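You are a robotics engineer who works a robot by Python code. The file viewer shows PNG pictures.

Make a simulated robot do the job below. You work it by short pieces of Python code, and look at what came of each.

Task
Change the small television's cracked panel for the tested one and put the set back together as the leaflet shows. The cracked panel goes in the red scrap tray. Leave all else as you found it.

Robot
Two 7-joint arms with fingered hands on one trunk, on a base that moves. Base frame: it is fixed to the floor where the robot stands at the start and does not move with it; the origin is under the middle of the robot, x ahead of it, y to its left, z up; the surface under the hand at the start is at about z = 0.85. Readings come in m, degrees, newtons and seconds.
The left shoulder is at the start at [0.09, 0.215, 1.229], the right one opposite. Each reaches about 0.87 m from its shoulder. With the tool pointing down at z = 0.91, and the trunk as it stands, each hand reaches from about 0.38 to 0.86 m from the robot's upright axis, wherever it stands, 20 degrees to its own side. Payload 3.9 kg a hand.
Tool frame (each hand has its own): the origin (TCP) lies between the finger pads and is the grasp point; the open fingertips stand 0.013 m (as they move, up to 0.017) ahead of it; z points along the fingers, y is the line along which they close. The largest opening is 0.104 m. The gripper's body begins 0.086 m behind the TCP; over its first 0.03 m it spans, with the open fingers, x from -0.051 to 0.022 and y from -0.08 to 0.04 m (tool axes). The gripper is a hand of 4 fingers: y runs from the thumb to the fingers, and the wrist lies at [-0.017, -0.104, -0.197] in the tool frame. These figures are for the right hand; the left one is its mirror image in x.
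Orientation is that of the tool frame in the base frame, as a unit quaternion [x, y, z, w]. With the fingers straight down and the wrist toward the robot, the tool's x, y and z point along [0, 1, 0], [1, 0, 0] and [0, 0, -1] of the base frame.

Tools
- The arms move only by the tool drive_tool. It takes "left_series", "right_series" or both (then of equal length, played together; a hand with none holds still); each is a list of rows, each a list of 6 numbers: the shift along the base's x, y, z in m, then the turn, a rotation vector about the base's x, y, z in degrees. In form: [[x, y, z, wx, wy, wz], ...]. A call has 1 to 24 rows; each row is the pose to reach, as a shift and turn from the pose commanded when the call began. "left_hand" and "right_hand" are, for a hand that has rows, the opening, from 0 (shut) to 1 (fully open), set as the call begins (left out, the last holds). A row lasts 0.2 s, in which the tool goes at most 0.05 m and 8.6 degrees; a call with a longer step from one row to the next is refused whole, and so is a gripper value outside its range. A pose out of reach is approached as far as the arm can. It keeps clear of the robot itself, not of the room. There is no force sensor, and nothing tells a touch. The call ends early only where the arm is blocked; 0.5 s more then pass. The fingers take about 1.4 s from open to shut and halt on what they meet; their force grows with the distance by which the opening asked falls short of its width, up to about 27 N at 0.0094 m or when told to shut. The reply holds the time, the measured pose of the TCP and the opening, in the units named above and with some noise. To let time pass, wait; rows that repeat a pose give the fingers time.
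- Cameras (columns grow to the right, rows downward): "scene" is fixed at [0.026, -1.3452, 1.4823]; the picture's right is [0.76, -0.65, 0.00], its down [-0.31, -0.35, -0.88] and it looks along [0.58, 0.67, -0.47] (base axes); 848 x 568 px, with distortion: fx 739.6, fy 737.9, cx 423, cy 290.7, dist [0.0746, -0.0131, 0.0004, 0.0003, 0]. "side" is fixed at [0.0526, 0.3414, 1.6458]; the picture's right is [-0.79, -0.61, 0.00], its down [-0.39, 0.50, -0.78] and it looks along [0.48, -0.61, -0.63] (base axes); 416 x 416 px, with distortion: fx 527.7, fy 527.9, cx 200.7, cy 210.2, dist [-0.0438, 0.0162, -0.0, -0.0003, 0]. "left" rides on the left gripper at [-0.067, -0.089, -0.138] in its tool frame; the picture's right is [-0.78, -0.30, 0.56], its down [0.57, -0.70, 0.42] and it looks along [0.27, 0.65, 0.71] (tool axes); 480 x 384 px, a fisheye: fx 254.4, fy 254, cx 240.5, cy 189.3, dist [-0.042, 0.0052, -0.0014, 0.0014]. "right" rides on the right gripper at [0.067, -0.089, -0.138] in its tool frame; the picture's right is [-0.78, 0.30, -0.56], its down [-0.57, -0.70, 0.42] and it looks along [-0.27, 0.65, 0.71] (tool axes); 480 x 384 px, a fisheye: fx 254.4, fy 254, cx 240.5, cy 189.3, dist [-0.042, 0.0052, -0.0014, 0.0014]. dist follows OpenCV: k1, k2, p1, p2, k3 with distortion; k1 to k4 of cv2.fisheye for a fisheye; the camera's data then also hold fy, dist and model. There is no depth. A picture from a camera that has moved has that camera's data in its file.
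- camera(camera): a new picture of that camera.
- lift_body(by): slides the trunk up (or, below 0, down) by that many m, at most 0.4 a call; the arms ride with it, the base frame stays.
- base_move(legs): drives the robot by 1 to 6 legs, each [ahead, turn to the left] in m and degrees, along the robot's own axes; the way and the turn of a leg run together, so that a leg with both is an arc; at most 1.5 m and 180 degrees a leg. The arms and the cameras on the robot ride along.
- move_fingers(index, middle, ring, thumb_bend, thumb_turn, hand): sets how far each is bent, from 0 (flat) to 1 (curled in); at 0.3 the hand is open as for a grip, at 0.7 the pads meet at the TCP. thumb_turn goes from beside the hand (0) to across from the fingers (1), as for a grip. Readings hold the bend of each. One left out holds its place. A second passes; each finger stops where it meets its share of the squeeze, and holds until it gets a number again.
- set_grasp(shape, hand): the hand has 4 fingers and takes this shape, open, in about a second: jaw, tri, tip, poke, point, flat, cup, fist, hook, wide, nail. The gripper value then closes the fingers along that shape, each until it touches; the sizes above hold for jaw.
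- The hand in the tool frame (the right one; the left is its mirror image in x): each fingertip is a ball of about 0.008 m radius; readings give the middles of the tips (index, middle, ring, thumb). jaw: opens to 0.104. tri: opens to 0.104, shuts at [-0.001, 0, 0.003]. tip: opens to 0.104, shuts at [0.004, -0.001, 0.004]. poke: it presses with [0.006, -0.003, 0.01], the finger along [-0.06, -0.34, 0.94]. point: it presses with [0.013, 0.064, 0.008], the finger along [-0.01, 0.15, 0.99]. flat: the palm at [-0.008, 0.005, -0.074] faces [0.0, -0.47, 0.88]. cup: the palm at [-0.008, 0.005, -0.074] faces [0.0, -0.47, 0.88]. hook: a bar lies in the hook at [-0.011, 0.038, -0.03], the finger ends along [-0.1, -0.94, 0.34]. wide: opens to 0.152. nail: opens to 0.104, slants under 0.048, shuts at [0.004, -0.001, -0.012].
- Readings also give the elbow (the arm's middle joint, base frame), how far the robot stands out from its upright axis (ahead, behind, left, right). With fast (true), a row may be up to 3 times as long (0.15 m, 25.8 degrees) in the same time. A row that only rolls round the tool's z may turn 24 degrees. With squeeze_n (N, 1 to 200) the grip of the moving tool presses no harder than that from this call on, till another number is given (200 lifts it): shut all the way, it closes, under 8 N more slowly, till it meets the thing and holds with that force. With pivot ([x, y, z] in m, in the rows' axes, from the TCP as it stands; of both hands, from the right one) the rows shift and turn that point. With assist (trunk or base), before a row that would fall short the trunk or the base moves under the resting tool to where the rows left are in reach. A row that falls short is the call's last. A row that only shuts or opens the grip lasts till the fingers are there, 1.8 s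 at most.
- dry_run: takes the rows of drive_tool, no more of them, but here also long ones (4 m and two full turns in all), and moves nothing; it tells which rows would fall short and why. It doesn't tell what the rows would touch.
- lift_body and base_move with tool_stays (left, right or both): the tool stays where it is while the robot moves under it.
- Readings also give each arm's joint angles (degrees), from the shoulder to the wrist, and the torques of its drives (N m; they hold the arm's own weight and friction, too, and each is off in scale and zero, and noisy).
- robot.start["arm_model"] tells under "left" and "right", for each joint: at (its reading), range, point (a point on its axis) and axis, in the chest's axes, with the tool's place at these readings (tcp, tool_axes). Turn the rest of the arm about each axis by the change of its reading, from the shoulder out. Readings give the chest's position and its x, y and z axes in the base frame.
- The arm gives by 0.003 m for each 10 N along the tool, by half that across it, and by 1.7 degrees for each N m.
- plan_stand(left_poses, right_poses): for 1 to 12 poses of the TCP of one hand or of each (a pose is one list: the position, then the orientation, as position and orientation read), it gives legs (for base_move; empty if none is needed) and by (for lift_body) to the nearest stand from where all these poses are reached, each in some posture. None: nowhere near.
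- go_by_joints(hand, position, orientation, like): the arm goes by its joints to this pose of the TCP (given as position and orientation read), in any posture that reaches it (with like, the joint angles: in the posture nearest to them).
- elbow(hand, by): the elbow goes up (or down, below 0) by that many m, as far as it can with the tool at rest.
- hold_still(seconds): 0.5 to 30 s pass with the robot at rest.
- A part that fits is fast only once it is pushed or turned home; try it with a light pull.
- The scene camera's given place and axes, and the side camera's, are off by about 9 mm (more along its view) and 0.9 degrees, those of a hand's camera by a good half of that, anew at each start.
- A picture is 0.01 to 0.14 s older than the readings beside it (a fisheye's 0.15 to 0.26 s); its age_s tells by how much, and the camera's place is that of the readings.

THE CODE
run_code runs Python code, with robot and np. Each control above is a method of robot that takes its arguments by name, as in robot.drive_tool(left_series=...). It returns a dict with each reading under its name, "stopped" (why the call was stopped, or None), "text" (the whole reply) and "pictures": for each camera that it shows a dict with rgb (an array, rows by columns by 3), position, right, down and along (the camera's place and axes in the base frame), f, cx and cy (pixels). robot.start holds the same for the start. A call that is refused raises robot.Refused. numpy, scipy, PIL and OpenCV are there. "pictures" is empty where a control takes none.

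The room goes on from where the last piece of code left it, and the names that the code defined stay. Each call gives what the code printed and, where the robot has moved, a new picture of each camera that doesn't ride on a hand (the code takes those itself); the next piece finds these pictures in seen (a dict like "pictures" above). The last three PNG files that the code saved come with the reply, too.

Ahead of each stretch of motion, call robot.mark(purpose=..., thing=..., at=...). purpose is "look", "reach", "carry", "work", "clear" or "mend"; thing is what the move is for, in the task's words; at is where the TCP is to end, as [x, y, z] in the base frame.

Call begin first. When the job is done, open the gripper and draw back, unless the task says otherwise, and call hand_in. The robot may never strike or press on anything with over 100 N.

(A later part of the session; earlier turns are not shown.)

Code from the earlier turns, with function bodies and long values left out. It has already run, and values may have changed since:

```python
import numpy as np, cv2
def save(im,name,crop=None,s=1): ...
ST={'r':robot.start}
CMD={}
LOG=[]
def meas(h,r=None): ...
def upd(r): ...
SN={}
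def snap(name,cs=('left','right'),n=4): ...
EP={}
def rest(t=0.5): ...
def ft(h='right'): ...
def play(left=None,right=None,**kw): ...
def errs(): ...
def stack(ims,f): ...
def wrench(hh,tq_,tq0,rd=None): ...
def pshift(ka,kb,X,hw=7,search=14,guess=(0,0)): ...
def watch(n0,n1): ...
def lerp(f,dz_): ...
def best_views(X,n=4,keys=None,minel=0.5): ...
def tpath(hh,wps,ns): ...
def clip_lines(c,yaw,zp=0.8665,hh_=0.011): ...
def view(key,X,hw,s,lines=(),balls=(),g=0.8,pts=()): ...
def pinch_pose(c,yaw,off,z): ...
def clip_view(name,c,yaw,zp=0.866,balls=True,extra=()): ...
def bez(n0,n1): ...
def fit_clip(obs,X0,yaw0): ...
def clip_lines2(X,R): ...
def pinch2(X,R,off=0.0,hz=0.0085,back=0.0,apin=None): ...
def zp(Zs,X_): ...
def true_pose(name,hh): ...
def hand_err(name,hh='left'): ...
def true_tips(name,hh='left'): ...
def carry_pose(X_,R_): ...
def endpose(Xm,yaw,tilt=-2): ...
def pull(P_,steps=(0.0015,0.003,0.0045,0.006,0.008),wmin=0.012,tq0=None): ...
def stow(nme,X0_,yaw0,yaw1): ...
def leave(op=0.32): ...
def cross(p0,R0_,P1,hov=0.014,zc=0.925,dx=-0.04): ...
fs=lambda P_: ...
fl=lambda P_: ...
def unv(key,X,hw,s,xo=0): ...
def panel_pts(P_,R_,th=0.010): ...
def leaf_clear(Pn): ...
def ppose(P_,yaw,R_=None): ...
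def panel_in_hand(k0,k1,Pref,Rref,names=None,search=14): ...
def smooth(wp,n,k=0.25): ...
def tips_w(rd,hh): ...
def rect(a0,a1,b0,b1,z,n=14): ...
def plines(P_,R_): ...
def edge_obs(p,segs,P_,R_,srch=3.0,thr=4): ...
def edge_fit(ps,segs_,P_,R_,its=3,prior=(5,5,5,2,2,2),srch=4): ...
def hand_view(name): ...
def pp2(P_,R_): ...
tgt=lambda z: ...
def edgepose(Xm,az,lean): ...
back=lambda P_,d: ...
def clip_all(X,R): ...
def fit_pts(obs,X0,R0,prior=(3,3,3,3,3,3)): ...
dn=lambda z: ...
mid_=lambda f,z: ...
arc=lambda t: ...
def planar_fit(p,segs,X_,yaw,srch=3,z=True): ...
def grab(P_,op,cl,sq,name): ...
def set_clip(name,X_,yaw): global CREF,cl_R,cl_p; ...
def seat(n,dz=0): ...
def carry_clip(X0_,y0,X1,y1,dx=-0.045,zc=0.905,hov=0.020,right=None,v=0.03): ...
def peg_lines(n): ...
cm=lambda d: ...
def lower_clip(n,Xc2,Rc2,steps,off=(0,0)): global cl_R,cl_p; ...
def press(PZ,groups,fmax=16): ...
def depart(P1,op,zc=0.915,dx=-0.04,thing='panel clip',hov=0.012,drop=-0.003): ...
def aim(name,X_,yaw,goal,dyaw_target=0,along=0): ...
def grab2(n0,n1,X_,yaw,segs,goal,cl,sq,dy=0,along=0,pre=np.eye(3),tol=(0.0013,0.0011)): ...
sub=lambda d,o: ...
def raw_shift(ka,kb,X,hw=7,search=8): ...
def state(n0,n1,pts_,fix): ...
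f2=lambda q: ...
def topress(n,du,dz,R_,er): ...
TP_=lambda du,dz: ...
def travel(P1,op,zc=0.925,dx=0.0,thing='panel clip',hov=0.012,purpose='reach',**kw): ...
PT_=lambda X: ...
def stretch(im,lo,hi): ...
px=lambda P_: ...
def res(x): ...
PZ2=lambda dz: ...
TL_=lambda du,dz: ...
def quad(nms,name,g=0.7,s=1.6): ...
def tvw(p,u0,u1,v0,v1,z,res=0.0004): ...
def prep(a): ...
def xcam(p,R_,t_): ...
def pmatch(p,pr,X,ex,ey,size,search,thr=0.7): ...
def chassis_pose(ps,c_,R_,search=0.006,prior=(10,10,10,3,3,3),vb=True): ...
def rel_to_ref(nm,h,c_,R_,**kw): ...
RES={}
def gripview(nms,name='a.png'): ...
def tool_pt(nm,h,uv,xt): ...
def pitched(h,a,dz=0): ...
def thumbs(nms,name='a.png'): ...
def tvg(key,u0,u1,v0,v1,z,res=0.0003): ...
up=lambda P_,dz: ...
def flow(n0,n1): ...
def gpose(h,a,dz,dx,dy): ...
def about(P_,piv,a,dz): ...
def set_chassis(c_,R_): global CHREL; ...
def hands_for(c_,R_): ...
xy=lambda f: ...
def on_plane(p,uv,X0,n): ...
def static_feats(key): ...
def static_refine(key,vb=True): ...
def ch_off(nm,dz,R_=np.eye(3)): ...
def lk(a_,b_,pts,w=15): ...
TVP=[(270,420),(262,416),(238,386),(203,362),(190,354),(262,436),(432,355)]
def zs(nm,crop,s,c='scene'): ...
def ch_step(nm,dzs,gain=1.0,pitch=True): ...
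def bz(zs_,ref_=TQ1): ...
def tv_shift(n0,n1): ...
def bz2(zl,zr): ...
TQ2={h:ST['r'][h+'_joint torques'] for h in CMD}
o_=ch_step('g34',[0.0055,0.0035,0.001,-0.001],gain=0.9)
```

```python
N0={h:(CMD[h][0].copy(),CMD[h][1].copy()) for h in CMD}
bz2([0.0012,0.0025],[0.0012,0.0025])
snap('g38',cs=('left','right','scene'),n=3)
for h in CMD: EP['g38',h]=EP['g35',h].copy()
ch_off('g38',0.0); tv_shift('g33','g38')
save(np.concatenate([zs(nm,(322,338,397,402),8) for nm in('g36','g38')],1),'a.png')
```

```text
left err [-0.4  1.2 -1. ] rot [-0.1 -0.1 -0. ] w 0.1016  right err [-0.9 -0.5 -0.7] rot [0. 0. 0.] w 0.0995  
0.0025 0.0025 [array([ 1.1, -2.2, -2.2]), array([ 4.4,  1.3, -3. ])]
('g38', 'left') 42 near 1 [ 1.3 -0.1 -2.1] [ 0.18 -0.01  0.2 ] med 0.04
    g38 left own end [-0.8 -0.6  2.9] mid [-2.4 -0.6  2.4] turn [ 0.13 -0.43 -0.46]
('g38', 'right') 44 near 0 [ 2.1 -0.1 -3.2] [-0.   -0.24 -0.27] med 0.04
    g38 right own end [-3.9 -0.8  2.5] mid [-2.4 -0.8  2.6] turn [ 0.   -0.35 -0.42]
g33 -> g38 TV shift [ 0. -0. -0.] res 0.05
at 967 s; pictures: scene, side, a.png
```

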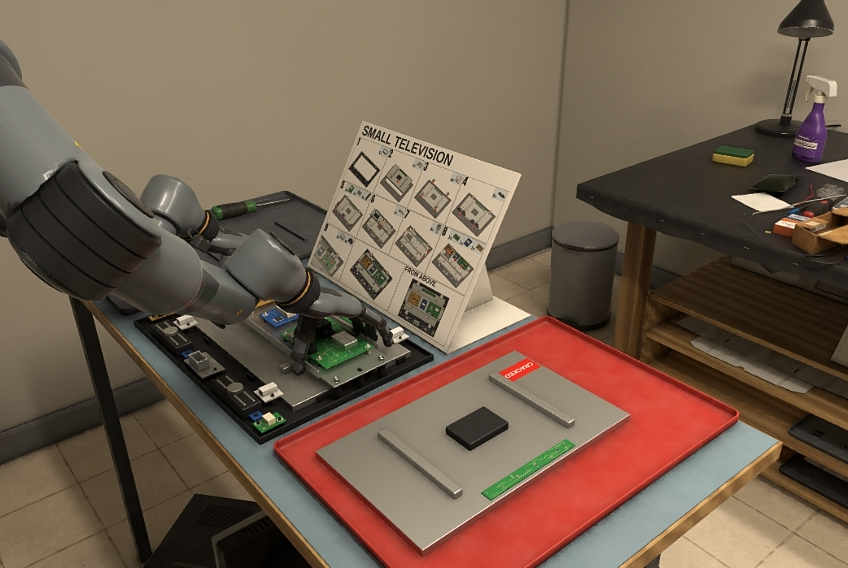

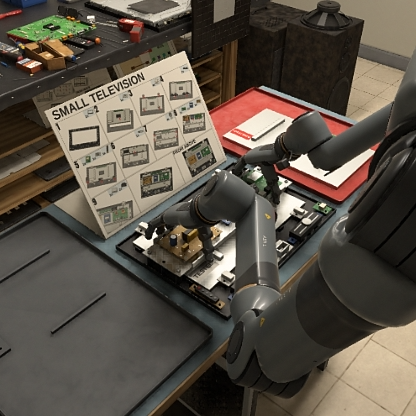

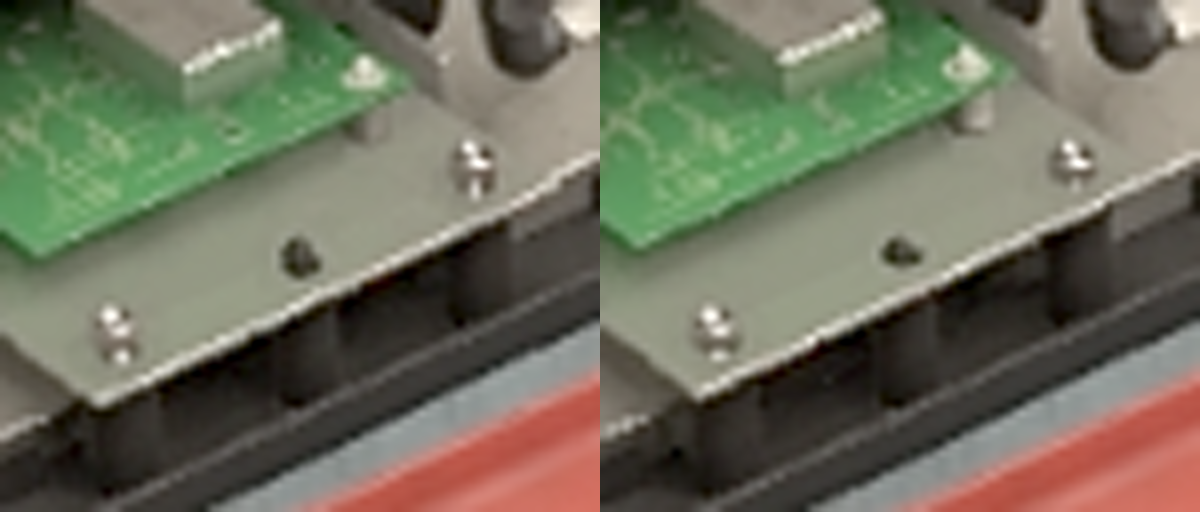

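```python
TGT={'left':np.array([-2.1,-0.1]),'right':np.array([-4.5,-0.1])}
robot.mark(purpose='carry',thing='chassis',at=[float(v) for v in CMD['left'][0]-[0,0,0.004]])
o_=ch_step('g38',[0.001,-0.0005,-0.0015],gain=0.9); play(left=o_['left'],right=o_['right'],quiet=True); errs()
robot.mark(purpose='clear',thing='chassis',at=[float(v) for v in CMD['left'][0]+[0,0,0.07]])
for h in('left','right'): upd(robot.move_fingers(hand=h,index=.24,middle=.24,thumb_bend=.06)); ft(h)
L0,R0c=CMD['left'],CMD['right']
play(left=[up(L0,z) for z in(0.006,0.02,0.04,0.06,0.07)],right=[up(R0c,z) for z in(0.006,0.02,0.04,0.06,0.07)],quiet=True); rest(); errs()
snap('g39',cs=('left','right','scene','side'),n=8)
for h in CMD: EP['g39',h]=EP['g35',h].copy()
ch_off('g39',0.0); tv_shift('g33','g39')
quad(['g39'],'a.png'); save(zs('g39',(322,338,397,402),10),'b.png')
```

```text
shift [-0.8  0.6  0. ] turn [-0.05  0.44  0.08] from dz 2.7
left err [1.  0.3 1.2] rot [-0.2 -0.4  0.1] w 0.1016  right err [-0.7  0.8  1.2] rot [-0.4 -0.2 -0.4] w 0.0997  
[[-13.4, 68.1, -0.9], [11.5, 69.5, 2.4], [36.6, 72.9, -5.1], [0.9, -73.9, -5.0]] [0.23, 0.24, 0.2, 0.0, 0.97] 0.1281
[[13.1, 68.9, -2.1], [-11.1, 70.5, 1.5], [-36.3, 73.2, -5.0], [0.1, -76.8, -7.3]] [0.23, 0.24, 0.2, 0.0, 0.96] 0.1313
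left err [-0.7  1.7 -2.4] rot [-0.  -0.   0.2] w 0.1249  right err [ 1.  -0.2 -0.1] rot [-0.2 -0.2 -0.2] w 0.1284  
('g39', 'left') 42 near 1 [ 0.9 -1.3 -0.4] [0.12 0.24 0.18] med 0.07
    g39 left own end [-2.5  0.2  0.3] mid [-3.3  0.2  0.9] turn [-0.16  0.88 -0.25]
('g39', 'right') 39 near 0 [ 1.4 -0.4 -2. ] [-0.03 -0.25 -0.3 ] med 0.08
    g39 right own end [-4.7  0.2  0.3] mid [-3.6  0.2  0.5] turn [ 0.07  0.38 -0.32]
g33 -> g39 TV shift [ 0.03  0.   -0.  ] res 0.04
at 972 s; pictures: scene, side, a.png, b.png
```

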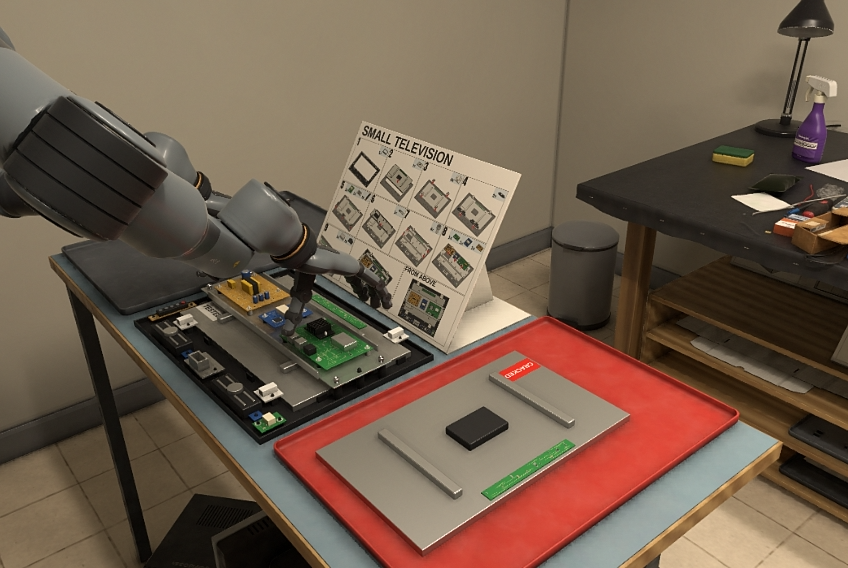

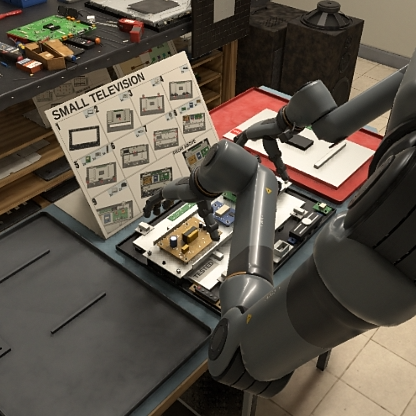

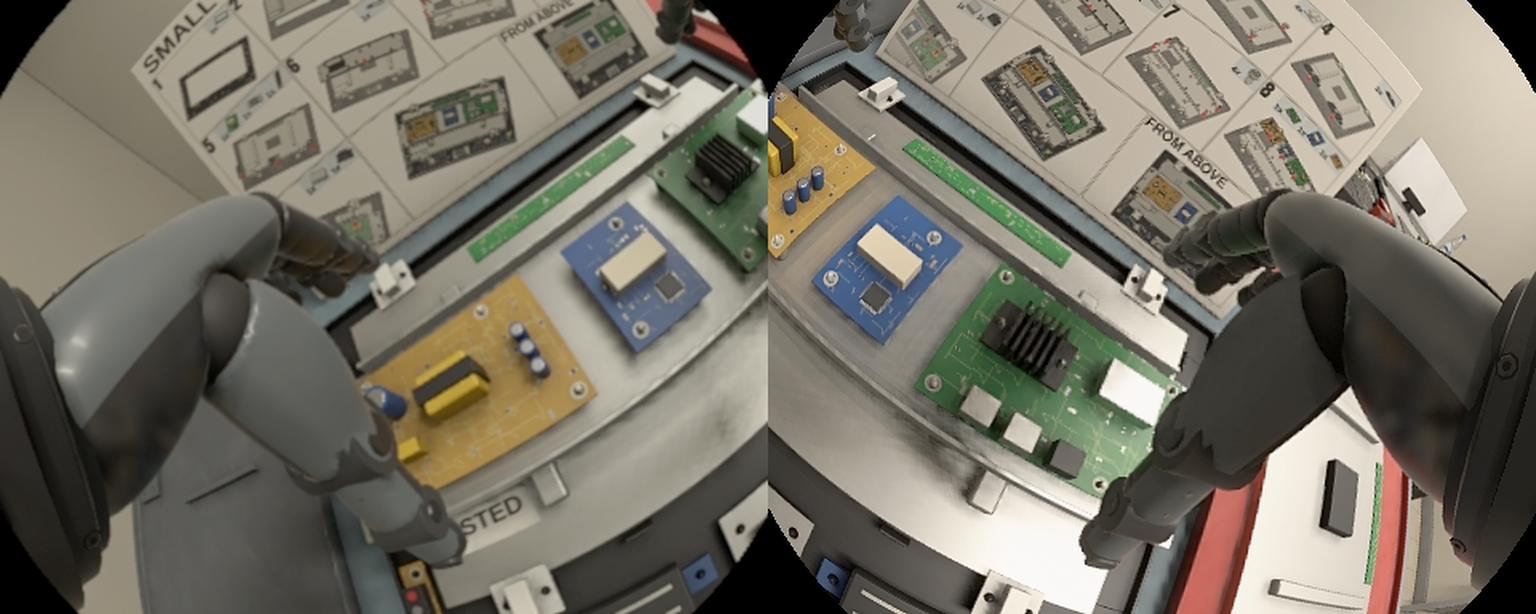

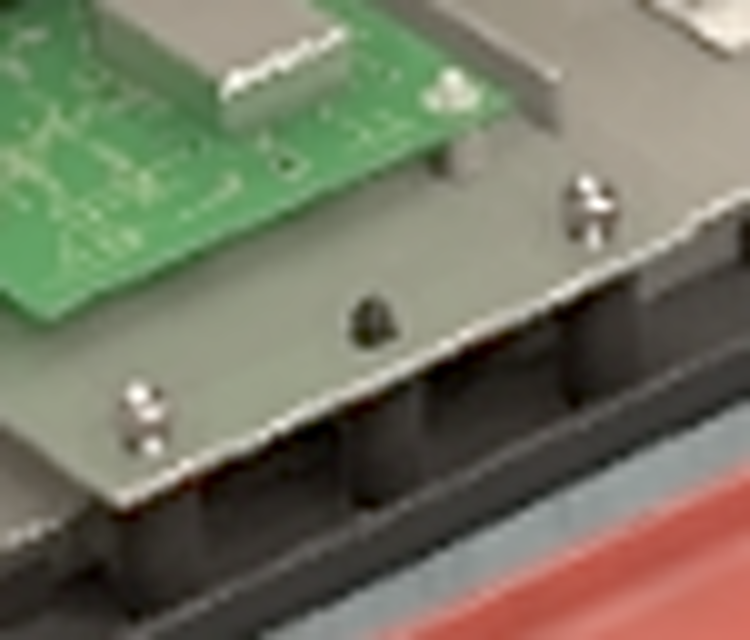

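```python
def brief(r):
    c=r['chest position']; ax=r['chest axes'][0]
    pl,Rl=meas('left',r); pr,Rr=meas('right',r)
    return 't%6.1f hd%6.1f z%.3f xy %.3f %.3f | L %s z%s y%s w%.3f q%s | R %s roll%5.0f w%.3f q%s'%(r['time_s'],np.degrees(np.arctan2(ax[1],ax[0])),c[2],c[0],c[1],np.round(pl,3),np.round(Rl[:,2],2),np.round(Rl[:,1],2),r['left_width'],np.round(r['left_joint angles']).astype(int),np.round(pr,3),np.degrees(np.arctan2(Rr[1,1],Rr[0,1])),r['right_width'],np.round(r['right_joint angles']).astype(int))
print(len(LOG))
for r in LOG:
    if r['time_s']<135: print(brief(r))
```

```text
hd  -0.1 z1.446 xy 0.080 -0.201 | L [ 0.599 -0.172  0.952] z[ 0.01 -0.89 -0.45] y[ 0.76 -0.28  0.59] w0.046 q[ 13  10  -7  57 115 -61 -72] | R [ 0.537 -0.214  1.052] roll -135 w0.022 q[  75   18  -88   80   98 -103 -147]
t  61.5 hd  -0.1 z1.446 xy 0.080 -0.202 | L [ 0.599 -0.172  0.951] z[ 0.01 -0.89 -0.45] y[ 0.76 -0.28  0.59] w0.046 q[ 12  10  -7  58 115 -60 -72] | R [ 0.535 -0.212  1.05 ] roll  -45 w0.022 q[  26   13  -64  101   -6 -114  109]
t  62.1 hd  -0.1 z1.446 xy 0.080 -0.202 | L [ 0.599 -0.172  0.951] z[ 0.01 -0.89 -0.45] y[ 0.76 -0.28  0.59] w0.046 q[ 12  10  -7  58 115 -60 -72] | R [ 0.535 -0.212  1.051] roll  -45 w0.022 q[  26   14  -64  101   -6 -114  109]
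t  64.8 hd  -0.1 z1.445 xy 0.080 -0.202 | L [ 0.601 -0.173  0.952] z[ 0.01 -0.89 -0.45] y[ 0.76 -0.28  0.59] w0.046 q[ 12  10  -7  58 115 -60 -72] | R [ 0.536 -0.213  1.047] roll   64 w0.022 q[ 48  54 -80 119  43 -38  22]
t  67.8 hd  -0.1 z1.447 xy 0.079 -0.201 | L [ 0.6   -0.174  0.953] z[ 0.01 -0.89 -0.45] y[ 0.76 -0.28  0.59] w0.046 q[ 13  10  -7  57 115 -61 -72] | R [ 0.537 -0.214  1.048] roll -135 w0.022 q[  76   18  -91   79  100 -101 -148]
t  72.2 hd  -0.1 z1.445 xy 0.081 -0.201 | L [ 0.6   -0.174  0.952] z[ 0.01 -0.89 -0.45] y[ 0.76 -0.28  0.59] w0.046 q[ 12  10  -7  58 115 -60 -72] | R [ 0.538 -0.211  1.051] roll  -45 w0.021 q[  30   16  -67  102    0 -114  113]
t  72.7 hd  -0.1 z1.445 xy 0.081 -0.200 | L [ 0.6   -0.174  0.952] z[ 0.01 -0.89 -0.45] y[ 0.76 -0.28  0.59] w0.046 q[ 12  10  -7  58 115 -60 -72] | R [ 0.538 -0.211  1.051] roll  -45 w0.021 q[  30   16  -67  102    0 -114  113]
t  73.6 hd  -0.1 z1.446 xy 0.079 -0.201 | L [ 0.599 -0.174  0.952] z[ 0.01 -0.89 -0.45] y[ 0.76 -0.28  0.59] w0.046 q[ 12  10  -7  58 115 -60 -72] | R [ 0.538 -0.213  1.047] roll  -45 w0.021 q[  30   16  -68  102   -1 -113  114]
t  74.1 hd  -0.1 z1.446 xy 0.079 -0.201 | L [ 0.599 -0.174  0.953] z[ 0.01 -0.89 -0.45] y[ 0.76 -0.28  0.59] w0.046 q[ 12  10  -7  58 115 -60 -72] | R [ 0.538 -0.213  1.047] roll  -45 w0.021 q[  29   16  -68  102   -1 -113  114]
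t  78.8 hd  -0.1 z1.446 xy 0.079 -0.201 | L [ 0.599 -0.174  0.953] z[ 0.01 -0.89 -0.45] y[ 0.76 -0.28  0.59] w0.046 q[ 12  10  -7  58 115 -60 -72] | R [ 0.537 -0.214  1.048] roll -135 w0.021 q[  79   18  -93   79  103  -99 -148]
t  79.4 hd  -0.1 z1.446 xy 0.079 -0.201 | L [ 0.599 -0.174  0.953] z[ 0.01 -0.89 -0.45] y[ 0.76 -0.28  0.59] w0.046 q[ 12  10  -7  58 115 -60 -72] | R [ 0.537 -0.214  1.049] roll -135 w0.021 q[  79   18  -94   79  102  -99 -148]
t  83.5 hd  -0.1 z1.444 xy 0.081 -0.202 | L [ 0.6   -0.174  0.952] z[ 0.01 -0.89 -0.45] y[ 0.76 -0.28  0.59] w0.046 q[ 12  10  -7  58 115 -60 -72] | R [ 0.536 -0.213  1.054] roll  -45 w0.021 q[  33   19  -70  104    4 -114  117]
t  84.0 hd  -0.1 z1.444 xy 0.081 -0.201 | L [ 0.6   -0.174  0.952] z[ 0.01 -0.89 -0.45] y[ 0.76 -0.28  0.59] w0.046 q[ 12  10  -7  58 115 -60 -72] | R [ 0.536 -0.212  1.054] roll  -45 w0.021 q[  33   19  -70  104    4 -114  117]
t  85.1 hd  -0.1 z1.445 xy 0.078 -0.201 | L [ 0.599 -0.174  0.953] z[ 0.01 -0.89 -0.45] y[ 0.76 -0.29  0.59] w0.046 q[ 12  10  -7  58 115 -60 -72] | R [ 0.538 -0.213  1.052] roll  -45 w0.021 q[  33   19  -70  103    4 -114  117]
t  89.9 hd  -0.1 z1.446 xy 0.079 -0.201 | L [ 0.599 -0.173  0.952] z[ 0.01 -0.89 -0.45] y[ 0.76 -0.28  0.59] w0.046 q[ 13  10  -7  57 115 -61 -72] | R [ 0.537 -0.212  1.054] roll -135 w0.021 q[  81   17  -95   78  105  -98 -149]
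t  94.1 hd  -0.1 z1.445 xy 0.081 -0.202 | L [ 0.601 -0.173  0.953] z[ 0.01 -0.89 -0.45] y[ 0.76 -0.28  0.59] w0.046 q[ 12  10  -7  58 116 -60 -72] | R [ 0.541 -0.216  1.057] roll  -45 w0.021 q[  40   23  -75  106   13 -114  124]
t  94.6 hd  -0.1 z1.445 xy 0.081 -0.202 | L [ 0.601 -0.173  0.953] z[ 0.01 -0.89 -0.45] y[ 0.76 -0.28  0.59] w0.046 q[ 12  10  -7  58 116 -60 -72] | R [ 0.541 -0.215  1.057] roll  -45 w0.021 q[  40   23  -75  106   13 -114  124]
t  95.5 hd  -0.1 z1.445 xy 0.079 -0.201 | L [ 0.601 -0.173  0.953] z[ 0.01 -0.89 -0.45] y[ 0.76 -0.28  0.59] w0.046 q[ 12  10  -7  58 116 -60 -72] | R [ 0.537 -0.219  1.05 ] roll  -45 w0.021 q[  39   23  -76  106   13 -113  125]
t 100.6 hd  -0.1 z1.446 xy 0.079 -0.201 | L [ 0.599 -0.172  0.952] z[ 0.01 -0.89 -0.45] y[ 0.76 -0.28  0.59] w0.046 q[ 12  10  -7  58 115 -60 -72] | R [ 0.536 -0.212  1.051] roll -136 w0.021 q[  92   11 -121   57  -54   88    5]
t 104.2 hd  -0.1 z1.446 xy 0.081 -0.201 | L [ 0.601 -0.173  0.952] z[ 0.01 -0.89 -0.45] y[ 0.76 -0.28  0.59] w0.046 q[ 12  10  -7  58 115 -60 -72] | R [ 0.536 -0.217  1.057] roll  -45 w0.021 q[  82   29 -108  114   53  -93  157]
t 104.7 hd  -0.1 z1.446 xy 0.081 -0.201 | L [ 0.601 -0.173  0.952] z[ 0.01 -0.89 -0.45] y[ 0.76 -0.28  0.59] w0.046 q[ 12  10  -7  58 115 -60 -72] | R [ 0.536 -0.218  1.057] roll  -45 w0.022 q[  82   29 -108  114   53  -93  157]
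t 105.9 hd  -0.1 z1.446 xy 0.079 -0.202 | L [ 0.6   -0.174  0.953] z[ 0.01 -0.89 -0.45] y[ 0.76 -0.28  0.59] w0.046 q[ 12  10  -7  58 115 -60 -72] | R [ 0.537 -0.217  1.051] roll  -45 w0.022 q[  81   28 -109  113   52  -92  157]
t 110.7 hd  -0.1 z1.449 xy 0.081 -0.202 | L [ 0.6   -0.174  0.953] z[ 0.01 -0.89 -0.45] y[ 0.76 -0.28  0.59] w0.046 q[ 13  10  -7  57 115 -61 -73] | R [ 0.537 -0.213  1.051] roll -135 w0.021 q[  91   12 -119   57  -56   89    6]
t 114.3 hd  -0.1 z1.445 xy 0.080 -0.202 | L [ 0.6   -0.173  0.952] z[ 0.01 -0.89 -0.45] y[ 0.76 -0.28  0.59] w0.046 q[ 12  10  -7  58 115 -60 -72] | R [ 0.535 -0.218  1.057] roll  -45 w0.020 q[  82   29 -108  114   54  -92  157]
t 114.8 hd  -0.1 z1.445 xy 0.080 -0.202 | L [ 0.6   -0.173  0.952] z[ 0.01 -0.89 -0.45] y[ 0.76 -0.29  0.59] w0.046 q[ 12  10  -7  58 115 -60 -72] | R [ 0.535 -0.218  1.057] roll  -45 w0.021 q[  82   29 -108  114   53  -92  157]
t 116.0 hd  -0.1 z1.445 xy 0.080 -0.201 | L [ 0.6   -0.172  0.952] z[ 0.01 -0.89 -0.45] y[ 0.76 -0.29  0.59] w0.046 q[ 12  10  -7  58 115 -60 -72] | R [ 0.536 -0.215  1.053] roll  -45 w0.022 q[  82   28 -109  113   53  -92  157]
t 116.5 hd  -0.1 z1.445 xy 0.081 -0.201 | L [ 0.6   -0.172  0.952] z[ 0.01 -0.89 -0.45] y[ 0.76 -0.29  0.59] w0.046 q[ 12  10  -7  58 115 -60 -72] | R [ 0.537 -0.215  1.053] roll  -45 w0.021 q[  82   28 -109  113   53  -92  157]
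t 118.3 hd  -0.1 z1.445 xy 0.077 -0.202 | L [ 0.598 -0.172  0.953] z[ 0.01 -0.89 -0.45] y[ 0.76 -0.29  0.59] w0.046 q[ 12  10  -7  58 115 -60 -72] | R [ 0.539 -0.214  1.048] roll  -45 w0.026 q[  81   27 -109  111   52  -92  157]
t 118.8 hd  -0.1 z1.445 xy 0.077 -0.202 | L [ 0.598 -0.172  0.953] z[ 0.01 -0.89 -0.45] y[ 0.76 -0.29  0.59] w0.046 q[ 12  10  -7  58 115 -60 -72] | R [ 0.539 -0.214  1.048] roll  -45 w0.026 q[  81   27 -109  111   52  -92  157]
t 119.8 hd  -0.1 z1.444 xy 0.080 -0.201 | L [ 0.6   -0.172  0.952] z[ 0.01 -0.89 -0.45] y[ 0.76 -0.28  0.59] w0.046 q[ 12  10  -7  58 115 -60 -72] | R [ 0.537 -0.214  1.049] roll  -45 w0.020 q[  81   27 -108  112   53  -93  157]
t 120.3 hd  -0.1 z1.444 xy 0.080 -0.201 | L [ 0.6   -0.172  0.952] z[ 0.02 -0.89 -0.45] y[ 0.76 -0.28  0.59] w0.046 q[ 12  10  -7  58 115 -60 -72] | R [ 0.537 -0.214  1.049] roll  -45 w0.020 q[  81   27 -108  112   53  -93  157]
t 125.2 hd  -0.1 z1.444 xy 0.081 -0.201 | L [ 0.6   -0.172  0.952] z[ 0.01 -0.89 -0.45] y[ 0.76 -0.28  0.59] w0.046 q[ 12  10  -8  59 115 -60 -72] | R [ 0.534 -0.215  1.049] roll -135 w0.020 q[  91   12 -120   58  -56   89    6]
t 128.9 hd  -0.1 z1.448 xy 0.081 -0.201 | L [ 0.601 -0.173  0.952] z[ 0.01 -0.89 -0.45] y[ 0.76 -0.28  0.59] w0.046 q[ 13  10  -7  57 115 -61 -72] | R [ 0.535 -0.213  1.057] roll  -45 w0.019 q[  82   28 -108  113   53  -93  157]
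t 129.4 hd  -0.1 z1.448 xy 0.082 -0.201 | L [ 0.6   -0.173  0.952] z[ 0.01 -0.89 -0.45] y[ 0.76 -0.28  0.59] w0.046 q[ 12  10  -7  57 115 -61 -72] | R [ 0.536 -0.214  1.056] roll  -45 w0.021 q[  82   28 -108  113   53  -93  156]
t 130.6 hd  -0.1 z1.446 xy 0.081 -0.201 | L [ 0.6   -0.172  0.952] z[ 0.01 -0.89 -0.45] y[ 0.76 -0.28  0.59] w0.046 q[ 12  10  -7  57 115 -61 -72] | R [ 0.538 -0.216  1.049] roll  -45 w0.021 q[  81   28 -108  112   52  -92  156]
at 972 s; pictures: none, as the robot has not moved
```

```python
for r in LOG:
    if r['time_s']<48: print(brief(r))
```

```text
t   6.7 hd -28.0 z1.205 xy 0.080 -0.201 | L [ 0.566 -0.541  1.202] z[ 0. -0. -1.] y[ 0.88 -0.47  0.  ] w0.104 q[ 104   36  -65   75 -108   89 -120] | R [ 0.191 -0.715  1.084] roll  -28 w0.104 q[  -5   36   58  133 -118  115  172]
t  13.7 hd -28.0 z1.206 xy 0.080 -0.201 | L [0.7  0.11 1.1 ] z[ 0.14  0.   -0.99] y[-0.05 -1.   -0.01] w0.104 q[  -6   72   44   93  105 -107  -65] | R [ 0.19  -0.714  1.084] roll  -28 w0.104 q[  -5   36   58  133 -118  115  172]
t  14.6 hd -28.0 z1.206 xy 0.080 -0.201 | L [0.7  0.11 1.1 ] z[ 0.14  0.   -0.99] y[-0.05 -1.   -0.01] w0.104 q[  -6   72   44   93  105 -107  -65] | R [ 0.19  -0.714  1.084] roll  -28 w0.104 q[  -5   36   58  133 -118  115  172]
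t  16.1 hd -28.0 z1.207 xy 0.080 -0.202 | L [0.783 0.115 0.965] z[ 0.14  0.   -0.99] y[-0.05 -1.   -0.01] w0.060 q[ 11  70  14  68  98 -94 -84] | R [ 0.19  -0.714  1.084] roll  -28 w0.104 q[  -5   35   58  133 -118  115  172]
t  17.6 hd -28.0 z1.207 xy 0.080 -0.202 | L [0.8  0.12 0.87] z[ 0.14  0.   -0.99] y[-0.05 -1.   -0.01] w0.046 q[ 19  63   6  53  92 -90 -96] | R [ 0.19  -0.714  1.084] roll  -28 w0.104 q[  -5   35   58  133 -118  115  172]
t  19.3 hd -28.0 z1.207 xy 0.080 -0.202 | L [0.8  0.12 0.87] z[ 0.14  0.   -0.99] y[-0.05 -1.   -0.01] w0.020 q[ 19  63   6  53  92 -90 -96] | R [ 0.19  -0.714  1.084] roll  -28 w0.104 q[  -5   35   58  133 -118  115  172]
t  22.8 hd -28.0 z1.445 xy 0.081 -0.202 | L [0.8   0.118 1.109] z[ 0.14  0.   -0.99] y[-0.05 -1.   -0.01] w0.019 q[ 18  64   5  54  93 -89 -96] | R [ 0.19  -0.716  1.323] roll  -28 w0.104 q[  -5   36   58  133 -118  115  172]
t  26.2 hd -28.0 z1.446 xy 0.081 -0.200 | L [ 0.517 -0.25   1.1  ] z[-0.36 -0.91 -0.18] y[ 0.93 -0.37 -0.01] w0.019 q[-30  31  -1 120 108 -39   1] | R [ 0.19  -0.716  1.323] roll  -28 w0.104 q[  -5   36   58  133 -118  115  172]
t  31.0 hd  -0.0 z1.445 xy 0.081 -0.200 | L [ 0.518 -0.25   1.099] z[-0.37 -0.91 -0.18] y[ 0.93 -0.37 -0.  ] w0.018 q[  1  24 -27 106  95 -45   9] | R [ 0.419 -0.603  1.324] roll    0 w0.104 q[  -4   35   58  133 -118  116  172]
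t  36.7 hd  -0.1 z1.444 xy 0.080 -0.202 | L [ 0.519 -0.25   1.099] z[-0.37 -0.91 -0.18] y[ 0.93 -0.37 -0.  ] w0.019 q[  1  24 -27 106  95 -45   9] | R [ 0.501 -0.4    1.271] roll   60 w0.104 q[  6  58   5 142  84 -85  -8]
t  37.6 hd  -0.1 z1.444 xy 0.080 -0.202 | L [ 0.518 -0.25   1.099] z[-0.37 -0.91 -0.18] y[ 0.93 -0.37 -0.  ] w0.019 q[  1  24 -27 106  95 -45   9] | R [ 0.501 -0.4    1.271] roll   60 w0.104 q[  6  58   5 142  84 -85  -8]
t  39.3 hd  -0.1 z1.445 xy 0.080 -0.202 | L [ 0.518 -0.25   1.099] z[-0.37 -0.91 -0.18] y[ 0.93 -0.37 -0.  ] w0.019 q[  1  24 -27 106  95 -45   9] | R [ 0.515 -0.25   1.197] roll   65 w0.060 q[ 26  47 -35 137  56 -78   4]
t  40.7 hd  -0.1 z1.445 xy 0.080 -0.202 | L [ 0.518 -0.25   1.099] z[-0.37 -0.91 -0.18] y[ 0.93 -0.37 -0.  ] w0.019 q[  1  24 -27 106  95 -45   9] | R [ 0.515 -0.252  1.134] roll   65 w0.048 q[ 20  46 -41 132  50 -70   0]
t  42.6 hd  -0.1 z1.445 xy 0.080 -0.202 | L [ 0.518 -0.25   1.099] z[-0.37 -0.91 -0.18] y[ 0.93 -0.37 -0.  ] w0.019 q[  1  24 -28 106  95 -45   9] | R [ 0.514 -0.252  1.134] roll   65 w0.022 q[ 20  47 -41 133  50 -70   0]
t  44.0 hd  -0.1 z1.445 xy 0.080 -0.202 | L [ 0.518 -0.25   1.099] z[-0.37 -0.91 -0.18] y[ 0.93 -0.37 -0.  ] w0.045 q[  1  24 -27 106  95 -45   9] | R [ 0.514 -0.253  1.134] roll   65 w0.022 q[ 20  47 -41 133  50 -70   0]
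t  46.7 hd  -0.1 z1.445 xy 0.081 -0.201 | L [ 0.6   -0.174  0.951] z[ 0.01 -0.89 -0.45] y[ 0.76 -0.28  0.59] w0.046 q[ 12  10  -7  57 115 -61 -72] | R [ 0.514 -0.253  1.134] roll   65 w0.022 q[ 20  47 -41 133  50 -70   0]
at 972 s; pictures: none, as the robot has not moved
```

```python
def brief2(r):
    c=r['chest position']; ax=r['chest axes'][0]
    pl,Rl=meas('left',r); pr,Rr=meas('right',r)
    return '%5.0f hd%4.0f z%.3f y%.2f|L%s az%4.0f w%.0f q%s|R%s a%4.0f w%.0f q%s'%(r['time_s'],np.degrees(np.arctan2(ax[1],ax[0])),c[2],c[1],np.round(pl*1e3).astype(int),np.degrees(np.arctan2(Rl[1,2],Rl[0,2])),r['left_width']*1e3,np.round(r['left_joint angles']).astype(int).tolist(),np.round(pr*1e3).astype(int),np.degrees(np.arctan2(Rr[1,1],Rr[0,1])),r['right_width']*1e3,np.round(r['right_joint angles']).astype(int).tolist())
last=-9
for r in LOG:
    if 135<r['time_s']<345 and r['time_s']-last>2.0: print(brief2(r).replace(', ',' ')); last=r['time_s']
```

```text
136 hd  -0 z1.447 y-0.20|L[ 600 -172  952] az -89 w46 q[12 10 -7 57 115 -61 -72]|R[ 532 -216 1050] a-135 w20 q[92 12 -120 59 -56 87 6]
  139 hd  -0 z1.443 y-0.20|L[ 600 -172  952] az -89 w46 q[12 10 -7 59 115 -60 -72]|R[ 537 -214 1058] a -45 w19 q[84 28 -109 114 55 -91 158]
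  142 hd  -0 z1.446 y-0.20|L[ 538 -212 1014] az-112 w46 q[6 21 -24 82 111 -52 -10]|R[ 537 -214 1057] a -45 w20 q[84 28 -110 113 54 -91 158]
  146 hd  -0 z1.446 y-0.20|L[ 537 -212 1013] az-112 w17 q[6 21 -24 82 111 -52 -10]|R[ 539 -217 1056] a -45 w42 q[84 28 -110 113 54 -90 158]
  149 hd  -0 z1.446 y-0.20|L[ 537 -212 1013] az-112 w16 q[6 21 -24 82 111 -52 -10]|R[ 538 -208 1049] a -45 w23 q[84 25 -108 108 59 -92 153]
  151 hd  -0 z1.446 y-0.20|L[ 539 -213 1014] az-112 w43 q[6 21 -24 82 111 -52 -10]|R[ 538 -208 1049] a -45 w24 q[84 25 -108 108 59 -92 153]
  154 hd  -0 z1.444 y-0.20|L[ 669 -163  956] az -74 w43 q[15 6 0 54 115 -51 -78]|R[ 538 -208 1049] a -45 w24 q[84 25 -108 109 59 -92 153]
  156 hd  -0 z1.447 y-0.20|L[ 669 -163  956] az -74 w43 q[16 6 0 53 115 -51 -78]|R[ 615 -215 1049] a -45 w24 q[83 26 -108 98 55 -84 146]
  163 hd  -0 z1.446 y-0.20|L[ 668 -162  956] az -74 w43 q[16 6 -1 54 116 -51 -78]|R[ 618 -219 1042] a-135 w24 q[81 -1 -118 18 -62 101 -13]
  167 hd  -0 z1.445 y-0.20|L[ 668 -160  957] az -74 w43 q[16 6 -1 54 116 -51 -78]|R[ 616 -216 1049] a -45 w24 q[94 22 -118 98 64 -76 151]
  175 hd  -0 z1.447 y-0.20|L[ 668 -161  956] az -74 w43 q[16 6 -1 54 116 -51 -78]|R[ 617 -215 1042] a-135 w24 q[78 4 -92 47 98 -103 -167]
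  179 hd  -0 z1.444 y-0.20|L[ 668 -161  956] az -74 w43 q[16 6 -1 54 116 -50 -78]|R[ 615 -218 1050] a -45 w24 q[48 22 -74 93 20 -104 122]
  186 hd  -0 z1.447 y-0.20|L[ 668 -161  956] az -74 w43 q[16 6 -1 54 116 -51 -78]|R[ 615 -218 1043] a-135 w24 q[78 5 -92 49 98 -104 -167]
  190 hd  -0 z1.444 y-0.20|L[ 668 -161  956] az -74 w43 q[16 6 -1 54 116 -50 -78]|R[ 619 -216 1050] a -45 w23 q[51 23 -77 93 24 -103 123]
  192 hd  -0 z1.444 y-0.20|L[ 668 -161  956] az -74 w43 q[16 6 -1 54 116 -50 -78]|R[ 618 -216 1051] a -45 w23 q[51 23 -77 94 24 -103 123]
  194 hd  -0 z1.445 y-0.20|L[ 668 -161  956] az -74 w43 q[16 6 -1 54 116 -50 -78]|R[ 618 -219 1043] a -60 w23 q[49 17 -73 86 25 -110 132]
  200 hd  -0 z1.447 y-0.20|L[ 668 -162  956] az -74 w43 q[16 6 -1 54 116 -51 -78]|R[ 612 -218 1045] a-150 w24 q[81 -2 -130 16 -42 101 -4]
  204 hd  -0 z1.447 y-0.20|L[ 669 -161  956] az -74 w43 q[16 6 -1 54 116 -50 -78]|R[ 616 -219 1052] a -60 w23 q[89 21 -112 93 70 -84 157]
  210 hd  -0 z1.447 y-0.20|L[ 668 -160  955] az -74 w43 q[16 6 -1 54 116 -51 -78]|R[ 613 -218 1046] a-150 w23 q[82 -1 -130 18 -42 100 -3]
  214 hd  -0 z1.443 y-0.20|L[ 669 -160  955] az -74 w43 q[15 6 -1 55 116 -50 -77]|R[ 619 -219 1053] a -60 w22 q[92 20 -114 93 74 -82 157]
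  221 hd  -0 z1.446 y-0.20|L[ 669 -161  956] az -74 w43 q[16 6 -1 54 116 -51 -78]|R[ 612 -216 1046] a-150 w21 q[82 -1 -132 18 -40 100 -3]
  225 hd  -0 z1.444 y-0.20|L[ 669 -161  956] az -74 w43 q[15 6 -1 54 116 -50 -78]|R[ 615 -220 1055] a -60 w21 q[91 21 -113 94 72 -83 158]
  232 hd  -0 z1.446 y-0.20|L[ 670 -161  957] az -74 w43 q[16 6 -1 54 116 -50 -78]|R[ 612 -216 1047] a-150 w21 q[83 -1 -132 20 -39 100 -3]
  236 hd  -0 z1.447 y-0.20|L[ 670 -161  957] az -74 w43 q[16 6 -1 54 116 -51 -78]|R[ 615 -219 1055] a -60 w21 q[89 21 -111 94 71 -85 157]
  239 hd  -0 z1.444 y-0.20|L[ 620 -213 1014] az-112 w45 q[22 16 -22 62 111 -57 -13]|R[ 615 -220 1054] a -60 w21 q[90 21 -111 94 71 -85 157]
  243 hd  -0 z1.447 y-0.20|L[ 620 -213 1014] az-112 w20 q[22 16 -22 61 112 -57 -14]|R[ 617 -220 1073] a -60 w47 q[92 23 -110 96 72 -86 156]
  246 hd  -0 z1.447 y-0.20|L[ 620 -214 1014] az-112 w19 q[22 16 -22 61 112 -57 -14]|R[ 629 -213 1048] a -60 w50 q[88 18 -111 87 72 -84 152]
  248 hd  -0 z1.447 y-0.20|L[ 620 -214 1014] az-112 w19 q[22 16 -22 61 112 -57 -14]|R[ 630 -211 1050] a -60 w17 q[88 18 -111 87 72 -84 152]
  251 hd  -0 z1.447 y-0.20|L[ 651 -141 1026] az-112 w44 q[27 20 -16 52 114 -66 -16]|R[ 630 -211 1050] a -60 w17 q[88 18 -111 87 72 -84 152]
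  255 hd  -0 z1.445 y-0.20|L[ 650 -141 1026] az-112 w44 q[27 21 -17 53 115 -66 -16]|R[ 611 -617 1051] a-140 w13 q[79 58 -111 78 98 -87 172]
  257 hd  -0 z1.446 y-0.20|L[ 648 -141 1028] az-112 w44 q[27 21 -17 52 115 -66 -16]|R[ 606 -620 1039] a-140 w12 q[80 56 -117 77 101 -83 172]
  262 hd  -0 z1.443 y-0.20|L[ 650 -142 1027] az-112 w44 q[27 21 -18 53 115 -65 -15]|R[ 595 -612 1038] a 130 w12 q[60 58 -99 36 -41 91 27]
  267 hd  -0 z1.447 y-0.20|L[ 650 -142 1027] az-112 w44 q[27 21 -17 52 115 -66 -16]|R[ 608 -618 1045] a-140 w12 q[81 57 -116 78 100 -84 173]
  273 hd  -0 z1.447 y-0.20|L[ 649 -141 1028] az-112 w44 q[28 20 -17 52 115 -66 -16]|R[ 594 -615 1038] a 130 w13 q[59 57 -99 34 -40 91 26]
  278 hd  -0 z1.445 y-0.20|L[ 650 -141 1026] az-112 w44 q[27 21 -17 53 115 -66 -16]|R[ 612 -619 1045] a-140 w13 q[77 58 -110 78 97 -87 172]
  281 hd  -0 z1.444 y-0.20|L[ 575 -330 1063] az-110 w44 q[16 14 -35 84 98 -37 4]|R[ 564 -398 1085] a -80 w13 q[89 52 -114 119 69 -88 169]
  284 hd  -0 z1.444 y-0.20|L[ 551 -398 1050] az-110 w22 q[20 11 -46 82 94 -25 10]|R[ 565 -398 1085] a -80 w13 q[89 52 -114 119 70 -88 169]
  287 hd  -0 z1.444 y-0.20|L[ 551 -398 1050] az-110 w19 q[20 12 -46 82 94 -26 10]|R[ 554 -402 1113] a -80 w52 q[91 58 -112 125 72 -89 168]
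  297 hd  -1 z1.444 y-0.38|L[ 545 -585 1051] az-112 w20 q[20 12 -47 83 92 -25 12]|R[ 547 -589 1114] a -81 w101 q[92 58 -113 125 72 -89 168]
  300 hd  -1 z1.444 y-0.38|L[ 602 -604 1014] az -97 w20 q[21 -4 -31 59 110 -24 -19]|R[ 605 -610 1053] a -90 w46 q[84 48 -113 103 74 -86 167]
  302 hd  -1 z1.444 y-0.38|L[ 608 -605 1013] az -97 w20 q[23 -5 -28 53 119 -28 -31]|R[ 606 -606 1052] a -90 w45 q[84 47 -112 103 74 -86 167]
  304 hd  -1 z1.445 y-0.38|L[ 606 -607 1004] az -97 w20 q[27 -5 -30 46 131 -30 -40]|R[ 605 -604 1045] a -90 w45 q[84 46 -113 102 73 -86 167]
  307 hd  -1 z1.445 y-0.38|L[ 603 -607 1006] az -97 w20 q[28 -3 -35 46 140 -29 -43]|R[ 607 -606 1045] a -90 w45 q[84 46 -113 102 73 -86 167]
  309 hd  -1 z1.445 y-0.38|L[ 605 -606 1009] az -97 w20 q[28 -1 -38 48 143 -27 -43]|R[ 605 -605 1054] a -90 w45 q[85 47 -113 103 74 -86 167]
  312 hd  -1 z1.445 y-0.38|L[ 603 -609 1003] az -97 w20 q[29 -1 -38 46 143 -26 -40]|R[ 605 -606 1043] a -90 w45 q[84 46 -113 102 73 -85 167]
  318 hd  -1 z1.446 y-0.38|L[ 605 -606 1002] az -97 w33 q[29 -2 -38 46 143 -27 -40]|R[ 606 -607 1045] a-170 w23 q[81 36 -121 48 -50 90 4]
  324 hd  -1 z1.444 y-0.38|L[ 605 -606 1002] az -97 w21 q[29 -1 -39 46 143 -26 -40]|R[ 605 -605 1045] a -90 w44 q[74 48 -102 102 66 -92 165]
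  330 hd  -1 z1.446 y-0.38|L[ 605 -607 1003] az -97 w35 q[29 -1 -39 46 144 -26 -40]|R[ 604 -607 1044] a-170 w24 q[82 35 -124 48 -48 90 3]
  336 hd  -1 z1.445 y-0.38|L[ 606 -607 1002] az -97 w19 q[29 -1 -39 46 143 -26 -40]|R[ 605 -606 1045] a -90 w44 q[75 48 -103 102 67 -92 165]
  343 hd  -1 z1.445 y-0.38|L[ 604 -606 1004] az -97 w34 q[29 -1 -39 46 143 -26 -40]|R[ 604 -606 1045] a-170 w24 q[83 36 -123 49 -48 90 4]
at 972 s; pictures: none, as the robot has not moved
```

```python
last=-9
for r in LOG:
    if 345<r['time_s']<530 and r['time_s']-last>1.2: print(brief2(r).replace(', ',' ')); last=r['time_s']
```

```text
350 hd  -1 z1.445 y-0.38|L[ 606 -607 1003] az -97 w18 q[29 -1 -39 46 143 -26 -40]|R[ 605 -604 1046] a -90 w44 q[76 48 -104 102 68 -92 165]
  352 hd  -1 z1.445 y-0.38|L[ 606 -607 1003] az -97 w18 q[29 -1 -39 46 143 -26 -40]|R[ 606 -605 1046] a -90 w23 q[76 48 -104 102 68 -92 165]
  357 hd  -1 z1.443 y-0.38|L[ 606 -607 1003] az -97 w34 q[29 -1 -39 47 143 -26 -39]|R[ 606 -609 1045] a-170 w23 q[84 35 -128 49 -44 88 3]
  363 hd  -1 z1.445 y-0.38|L[ 606 -607 1003] az -97 w19 q[29 -1 -39 46 143 -26 -40]|R[ 605 -604 1046] a -90 w44 q[76 48 -104 102 67 -92 165]
  364 hd  -1 z1.445 y-0.38|L[ 606 -607 1003] az -97 w19 q[29 -1 -39 46 143 -26 -40]|R[ 605 -604 1045] a -90 w25 q[76 48 -103 102 67 -92 165]
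  369 hd  -1 z1.444 y-0.38|L[ 604 -607 1004] az -97 w35 q[29 -1 -39 47 143 -26 -39]|R[ 605 -608 1046] a-170 w24 q[83 35 -125 49 -46 89 3]
  374 hd  -1 z1.443 y-0.38|L[ 524 -606 1009] az -97 w51 q[16 8 -48 72 140 -15 -36]|R[ 523 -602 1051] a -90 w25 q[65 56 -96 120 60 -101 172]
  376 hd  -1 z1.443 y-0.38|L[ 524 -604 1006] az -97 w39 q[15 7 -47 71 140 -15 -37]|R[ 526 -605 1047] a -90 w24 q[65 56 -96 119 59 -101 172]
  378 hd  -1 z1.443 y-0.38|L[ 524 -604 1002] az -97 w37 q[15 6 -46 69 139 -17 -37]|R[ 526 -603 1043] a -90 w24 q[64 56 -96 118 59 -101 172]
  383 hd  -1 z1.442 y-0.38|L[ 525 -604 1002] az -97 w37 q[15 6 -46 70 139 -16 -37]|R[ 526 -605 1043] a-160 w24 q[86 47 -120 76 -60 82 11]
  384 hd  -1 z1.442 y-0.38|L[ 525 -603 1001] az -97 w17 q[15 6 -46 70 139 -16 -37]|R[ 526 -604 1043] a-160 w24 q[86 47 -120 76 -60 82 11]
  389 hd  -1 z1.444 y-0.38|L[ 525 -604 1001] az -97 w18 q[15 6 -46 69 139 -17 -37]|R[ 525 -602 1043] a -90 w45 q[64 55 -96 118 59 -101 172]
  391 hd  -1 z1.444 y-0.38|L[ 526 -603 1001] az -97 w18 q[15 6 -46 69 139 -17 -37]|R[ 524 -603 1044] a -90 w26 q[64 55 -96 118 59 -101 172]
  397 hd  -1 z1.443 y-0.38|L[ 523 -605 1001] az -97 w36 q[15 6 -46 70 139 -16 -37]|R[ 526 -605 1044] a-160 w25 q[86 47 -120 76 -60 82 10]
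  402 hd  -1 z1.442 y-0.38|L[ 524 -605 1002] az -97 w21 q[15 6 -46 70 140 -16 -37]|R[ 524 -603 1044] a -90 w43 q[64 56 -96 119 59 -101 173]
  404 hd  -1 z1.442 y-0.38|L[ 524 -606 1001] az -97 w20 q[15 6 -46 69 140 -16 -37]|R[ 524 -602 1044] a -90 w21 q[64 56 -96 119 59 -101 173]
  409 hd  -1 z1.445 y-0.38|L[ 523 -606 1002] az -97 w38 q[15 6 -46 70 140 -16 -38]|R[ 525 -604 1044] a-160 w22 q[85 47 -120 76 -60 82 10]
  410 hd  -1 z1.445 y-0.38|L[ 524 -606 1002] az -97 w18 q[15 6 -46 69 140 -17 -37]|R[ 524 -604 1044] a-160 w22 q[85 47 -120 76 -60 82 10]
  415 hd  -1 z1.445 y-0.38|L[ 524 -606 1002] az -97 w17 q[15 6 -46 69 140 -17 -38]|R[ 525 -602 1046] a -91 w45 q[64 55 -96 118 58 -101 173]
  417 hd  -1 z1.445 y-0.38|L[ 524 -606 1002] az -97 w17 q[15 6 -46 69 140 -17 -38]|R[ 525 -601 1044] a -90 w26 q[64 55 -96 118 58 -101 173]
  422 hd  -1 z1.443 y-0.38|L[ 524 -605 1002] az -97 w38 q[15 6 -46 70 140 -16 -37]|R[ 526 -603 1045] a-160 w25 q[86 46 -121 76 -60 82 10]
  424 hd  -1 z1.443 y-0.38|L[ 523 -604 1003] az -97 w21 q[15 6 -47 70 140 -16 -37]|R[ 526 -603 1045] a-160 w25 q[86 46 -121 76 -60 82 10]
  428 hd  -1 z1.442 y-0.38|L[ 524 -605 1003] az -97 w20 q[15 7 -47 70 140 -16 -37]|R[ 524 -603 1045] a -90 w44 q[64 56 -96 119 59 -101 173]
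  430 hd  -1 z1.442 y-0.38|L[ 524 -604 1003] az -97 w21 q[15 7 -47 70 140 -16 -37]|R[ 525 -602 1045] a -90 w22 q[64 56 -96 119 59 -101 173]
  435 hd  -1 z1.443 y-0.38|L[ 525 -604 1004] az -97 w36 q[15 7 -47 70 140 -16 -37]|R[ 525 -604 1046] a-160 w23 q[87 47 -122 76 -59 81 10]
  436 hd  -1 z1.443 y-0.38|L[ 525 -605 1004] az -97 w16 q[15 6 -47 70 140 -16 -37]|R[ 524 -603 1046] a-160 w22 q[87 46 -122 77 -59 82 10]
  442 hd  -1 z1.444 y-0.38|L[ 525 -604 1004] az -97 w17 q[15 6 -46 70 139 -16 -37]|R[ 526 -603 1046] a -90 w45 q[64 56 -96 119 59 -101 172]
  444 hd  -1 z1.444 y-0.38|L[ 524 -605 1004] az -97 w17 q[15 6 -46 70 139 -16 -37]|R[ 524 -603 1047] a -90 w25 q[64 56 -96 119 59 -101 172]
  449 hd  -1 z1.446 y-0.38|L[ 525 -604 1005] az -97 w37 q[15 6 -46 69 139 -17 -37]|R[ 526 -604 1048] a-160 w25 q[86 46 -122 76 -59 81 10]
  451 hd  -1 z1.446 y-0.38|L[ 524 -605 1004] az -97 w18 q[15 6 -46 69 139 -17 -37]|R[ 525 -605 1046] a-160 w25 q[86 46 -122 76 -59 81 10]
  455 hd  -1 z1.444 y-0.38|L[ 525 -604 1004] az -97 w18 q[15 7 -47 70 139 -16 -36]|R[ 525 -604 1047] a -90 w44 q[65 56 -96 119 59 -101 172]
  457 hd  -1 z1.444 y-0.38|L[ 525 -605 1004] az -97 w18 q[15 6 -47 70 139 -16 -36]|R[ 526 -602 1046] a -90 w25 q[65 56 -96 119 59 -101 172]
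  462 hd  -1 z1.444 y-0.38|L[ 525 -604 1004] az -97 w37 q[15 7 -47 70 140 -16 -37]|R[ 524 -604 1047] a-160 w25 q[87 47 -123 77 -59 81 10]
  464 hd  -1 z1.444 y-0.38|L[ 524 -604 1005] az -97 w22 q[15 7 -47 70 140 -16 -37]|R[ 526 -604 1047] a-160 w25 q[87 46 -122 76 -59 82 10]
  470 hd  -1 z1.445 y-0.38|L[ 526 -604 1059] az -97 w21 q[20 16 -55 84 143 -4 -29]|R[ 500 -736 1202] a  10 w62 q[6 133 -45 129 -29 3 141]
  478 hd -28 z1.445 y-0.26|L[ 382 -665 1057] az-124 w21 q[20 16 -55 84 143 -4 -28]|R[ 301 -772 1198] a -17 w62 q[6 134 -45 129 -29 2 141]
  484 hd -28 z1.447 y-0.26|L[ 803  121 1228] az   5 w21 q[31 79 -9 42 106 -97 -95]|R[ 297 -769 1256] a -17 w62 q[17 140 -49 131 -26 10 141]
  489 hd -28 z1.126 y-0.26|L[802 121 908] az   5 w21 q[32 80 -12 42 109 -96 -95]|R[ 295 -769  936] a -17 w62 q[18 141 -50 131 -26 10 142]
  491 hd -28 z1.126 y-0.26|L[808 118 872] az   5 w21 q[36 75 -14 35 104 -95 -100]|R[ 295 -769  936] a -17 w62 q[17 141 -50 131 -26 10 142]
  493 hd -28 z1.126 y-0.26|L[808 118 872] az   5 w47 q[36 75 -14 35 105 -95 -100]|R[ 295 -769  936] a -17 w62 q[17 141 -50 131 -26 10 142]
  497 hd -28 z1.359 y-0.26|L[ 809  117 1106] az   5 w47 q[36 75 -14 35 105 -95 -100]|R[ 296 -770 1169] a -17 w62 q[18 141 -50 131 -26 10 142]
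  500 hd -28 z1.361 y-0.26|L[ 573 -282 1027] az -27 w97 q[9 57 -45 136 6 -91 88]|R[ 295 -770 1169] a -17 w62 q[18 140 -50 131 -28 11 144]
  504 hd -28 z1.359 y-0.26|L[ 573 -280 1026] az -46 w97 q[9 58 -46 136 7 -91 89]|R[ 276 -784 1046] a -41 w62 q[-26 44 4 138 22 -72 37]
  506 hd -28 z1.359 y-0.26|L[ 573 -280 1026] az -46 w150 q[9 58 -46 136 7 -91 89]|R[ 276 -784 1046] a -41 w145 q[-26 44 4 138 22 -72 37]
  512 hd  12 z1.360 y-0.26|L[ 573 -279 1026] az  -1 w150 q[44 16 -70 104 11 -86 72]|R[ 566 -536 1047] a  -1 w152 q[-26 44 4 138 22 -73 37]
  514 hd  12 z1.360 y-0.26|L[ 573 -279  941] az  -1 w125 q[40 15 -76 94 5 -75 76]|R[ 565 -539  937] a  -2 w130 q[-27 37 -6 124 11 -57 36]
  516 hd  12 z1.360 y-0.26|L[ 573 -283  885] az  44 w124 q[37 12 -79 85 2 -68 78]|R[ 565 -539  885] a  -2 w125 q[-26 34 -9 115 7 -50 36]
  518 hd  12 z1.360 y-0.26|L[ 575 -284  887] az   0 w102 q[38 12 -79 85 2 -68 78]|R[ 567 -538  887] a  -2 w106 q[-26 34 -9 115 7 -50 36]
  521 hd  12 z1.359 y-0.26|L[ 574 -283  885] az  44 w112 q[37 12 -79 84 2 -68 78]|R[ 567 -539  885] a  -1 w114 q[-26 34 -9 115 7 -50 36]
  523 hd  12 z1.360 y-0.26|L[ 574 -282  886] az  -1 w95 q[37 12 -79 84 1 -67 78]|R[ 566 -538  886] a  -2 w97 q[-26 34 -9 115 7 -50 36]
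  525 hd  12 z1.359 y-0.26|L[ 574 -282  899] az -46 w90 q[38 13 -79 87 3 -69 78]|R[ 566 -537  900] a  -1 w93 q[-26 34 -8 117 7 -51 36]
  528 hd  12 z1.360 y-0.26|L[ 575 -283  900] az  44 w119 q[38 13 -79 87 3 -69 78]|R[ 566 -537  898] a  -2 w118 q[-26 35 -8 117 8 -52 36]
  529 hd  12 z1.360 y-0.26|L[ 573 -280  877] az  44 w119 q[37 12 -80 83 1 -66 79]|R[ 568 -543  879] a  -2 w118 q[-25 34 -9 113 7 -49 35]
at 972 s; pictures: none, as the robot has not moved
```

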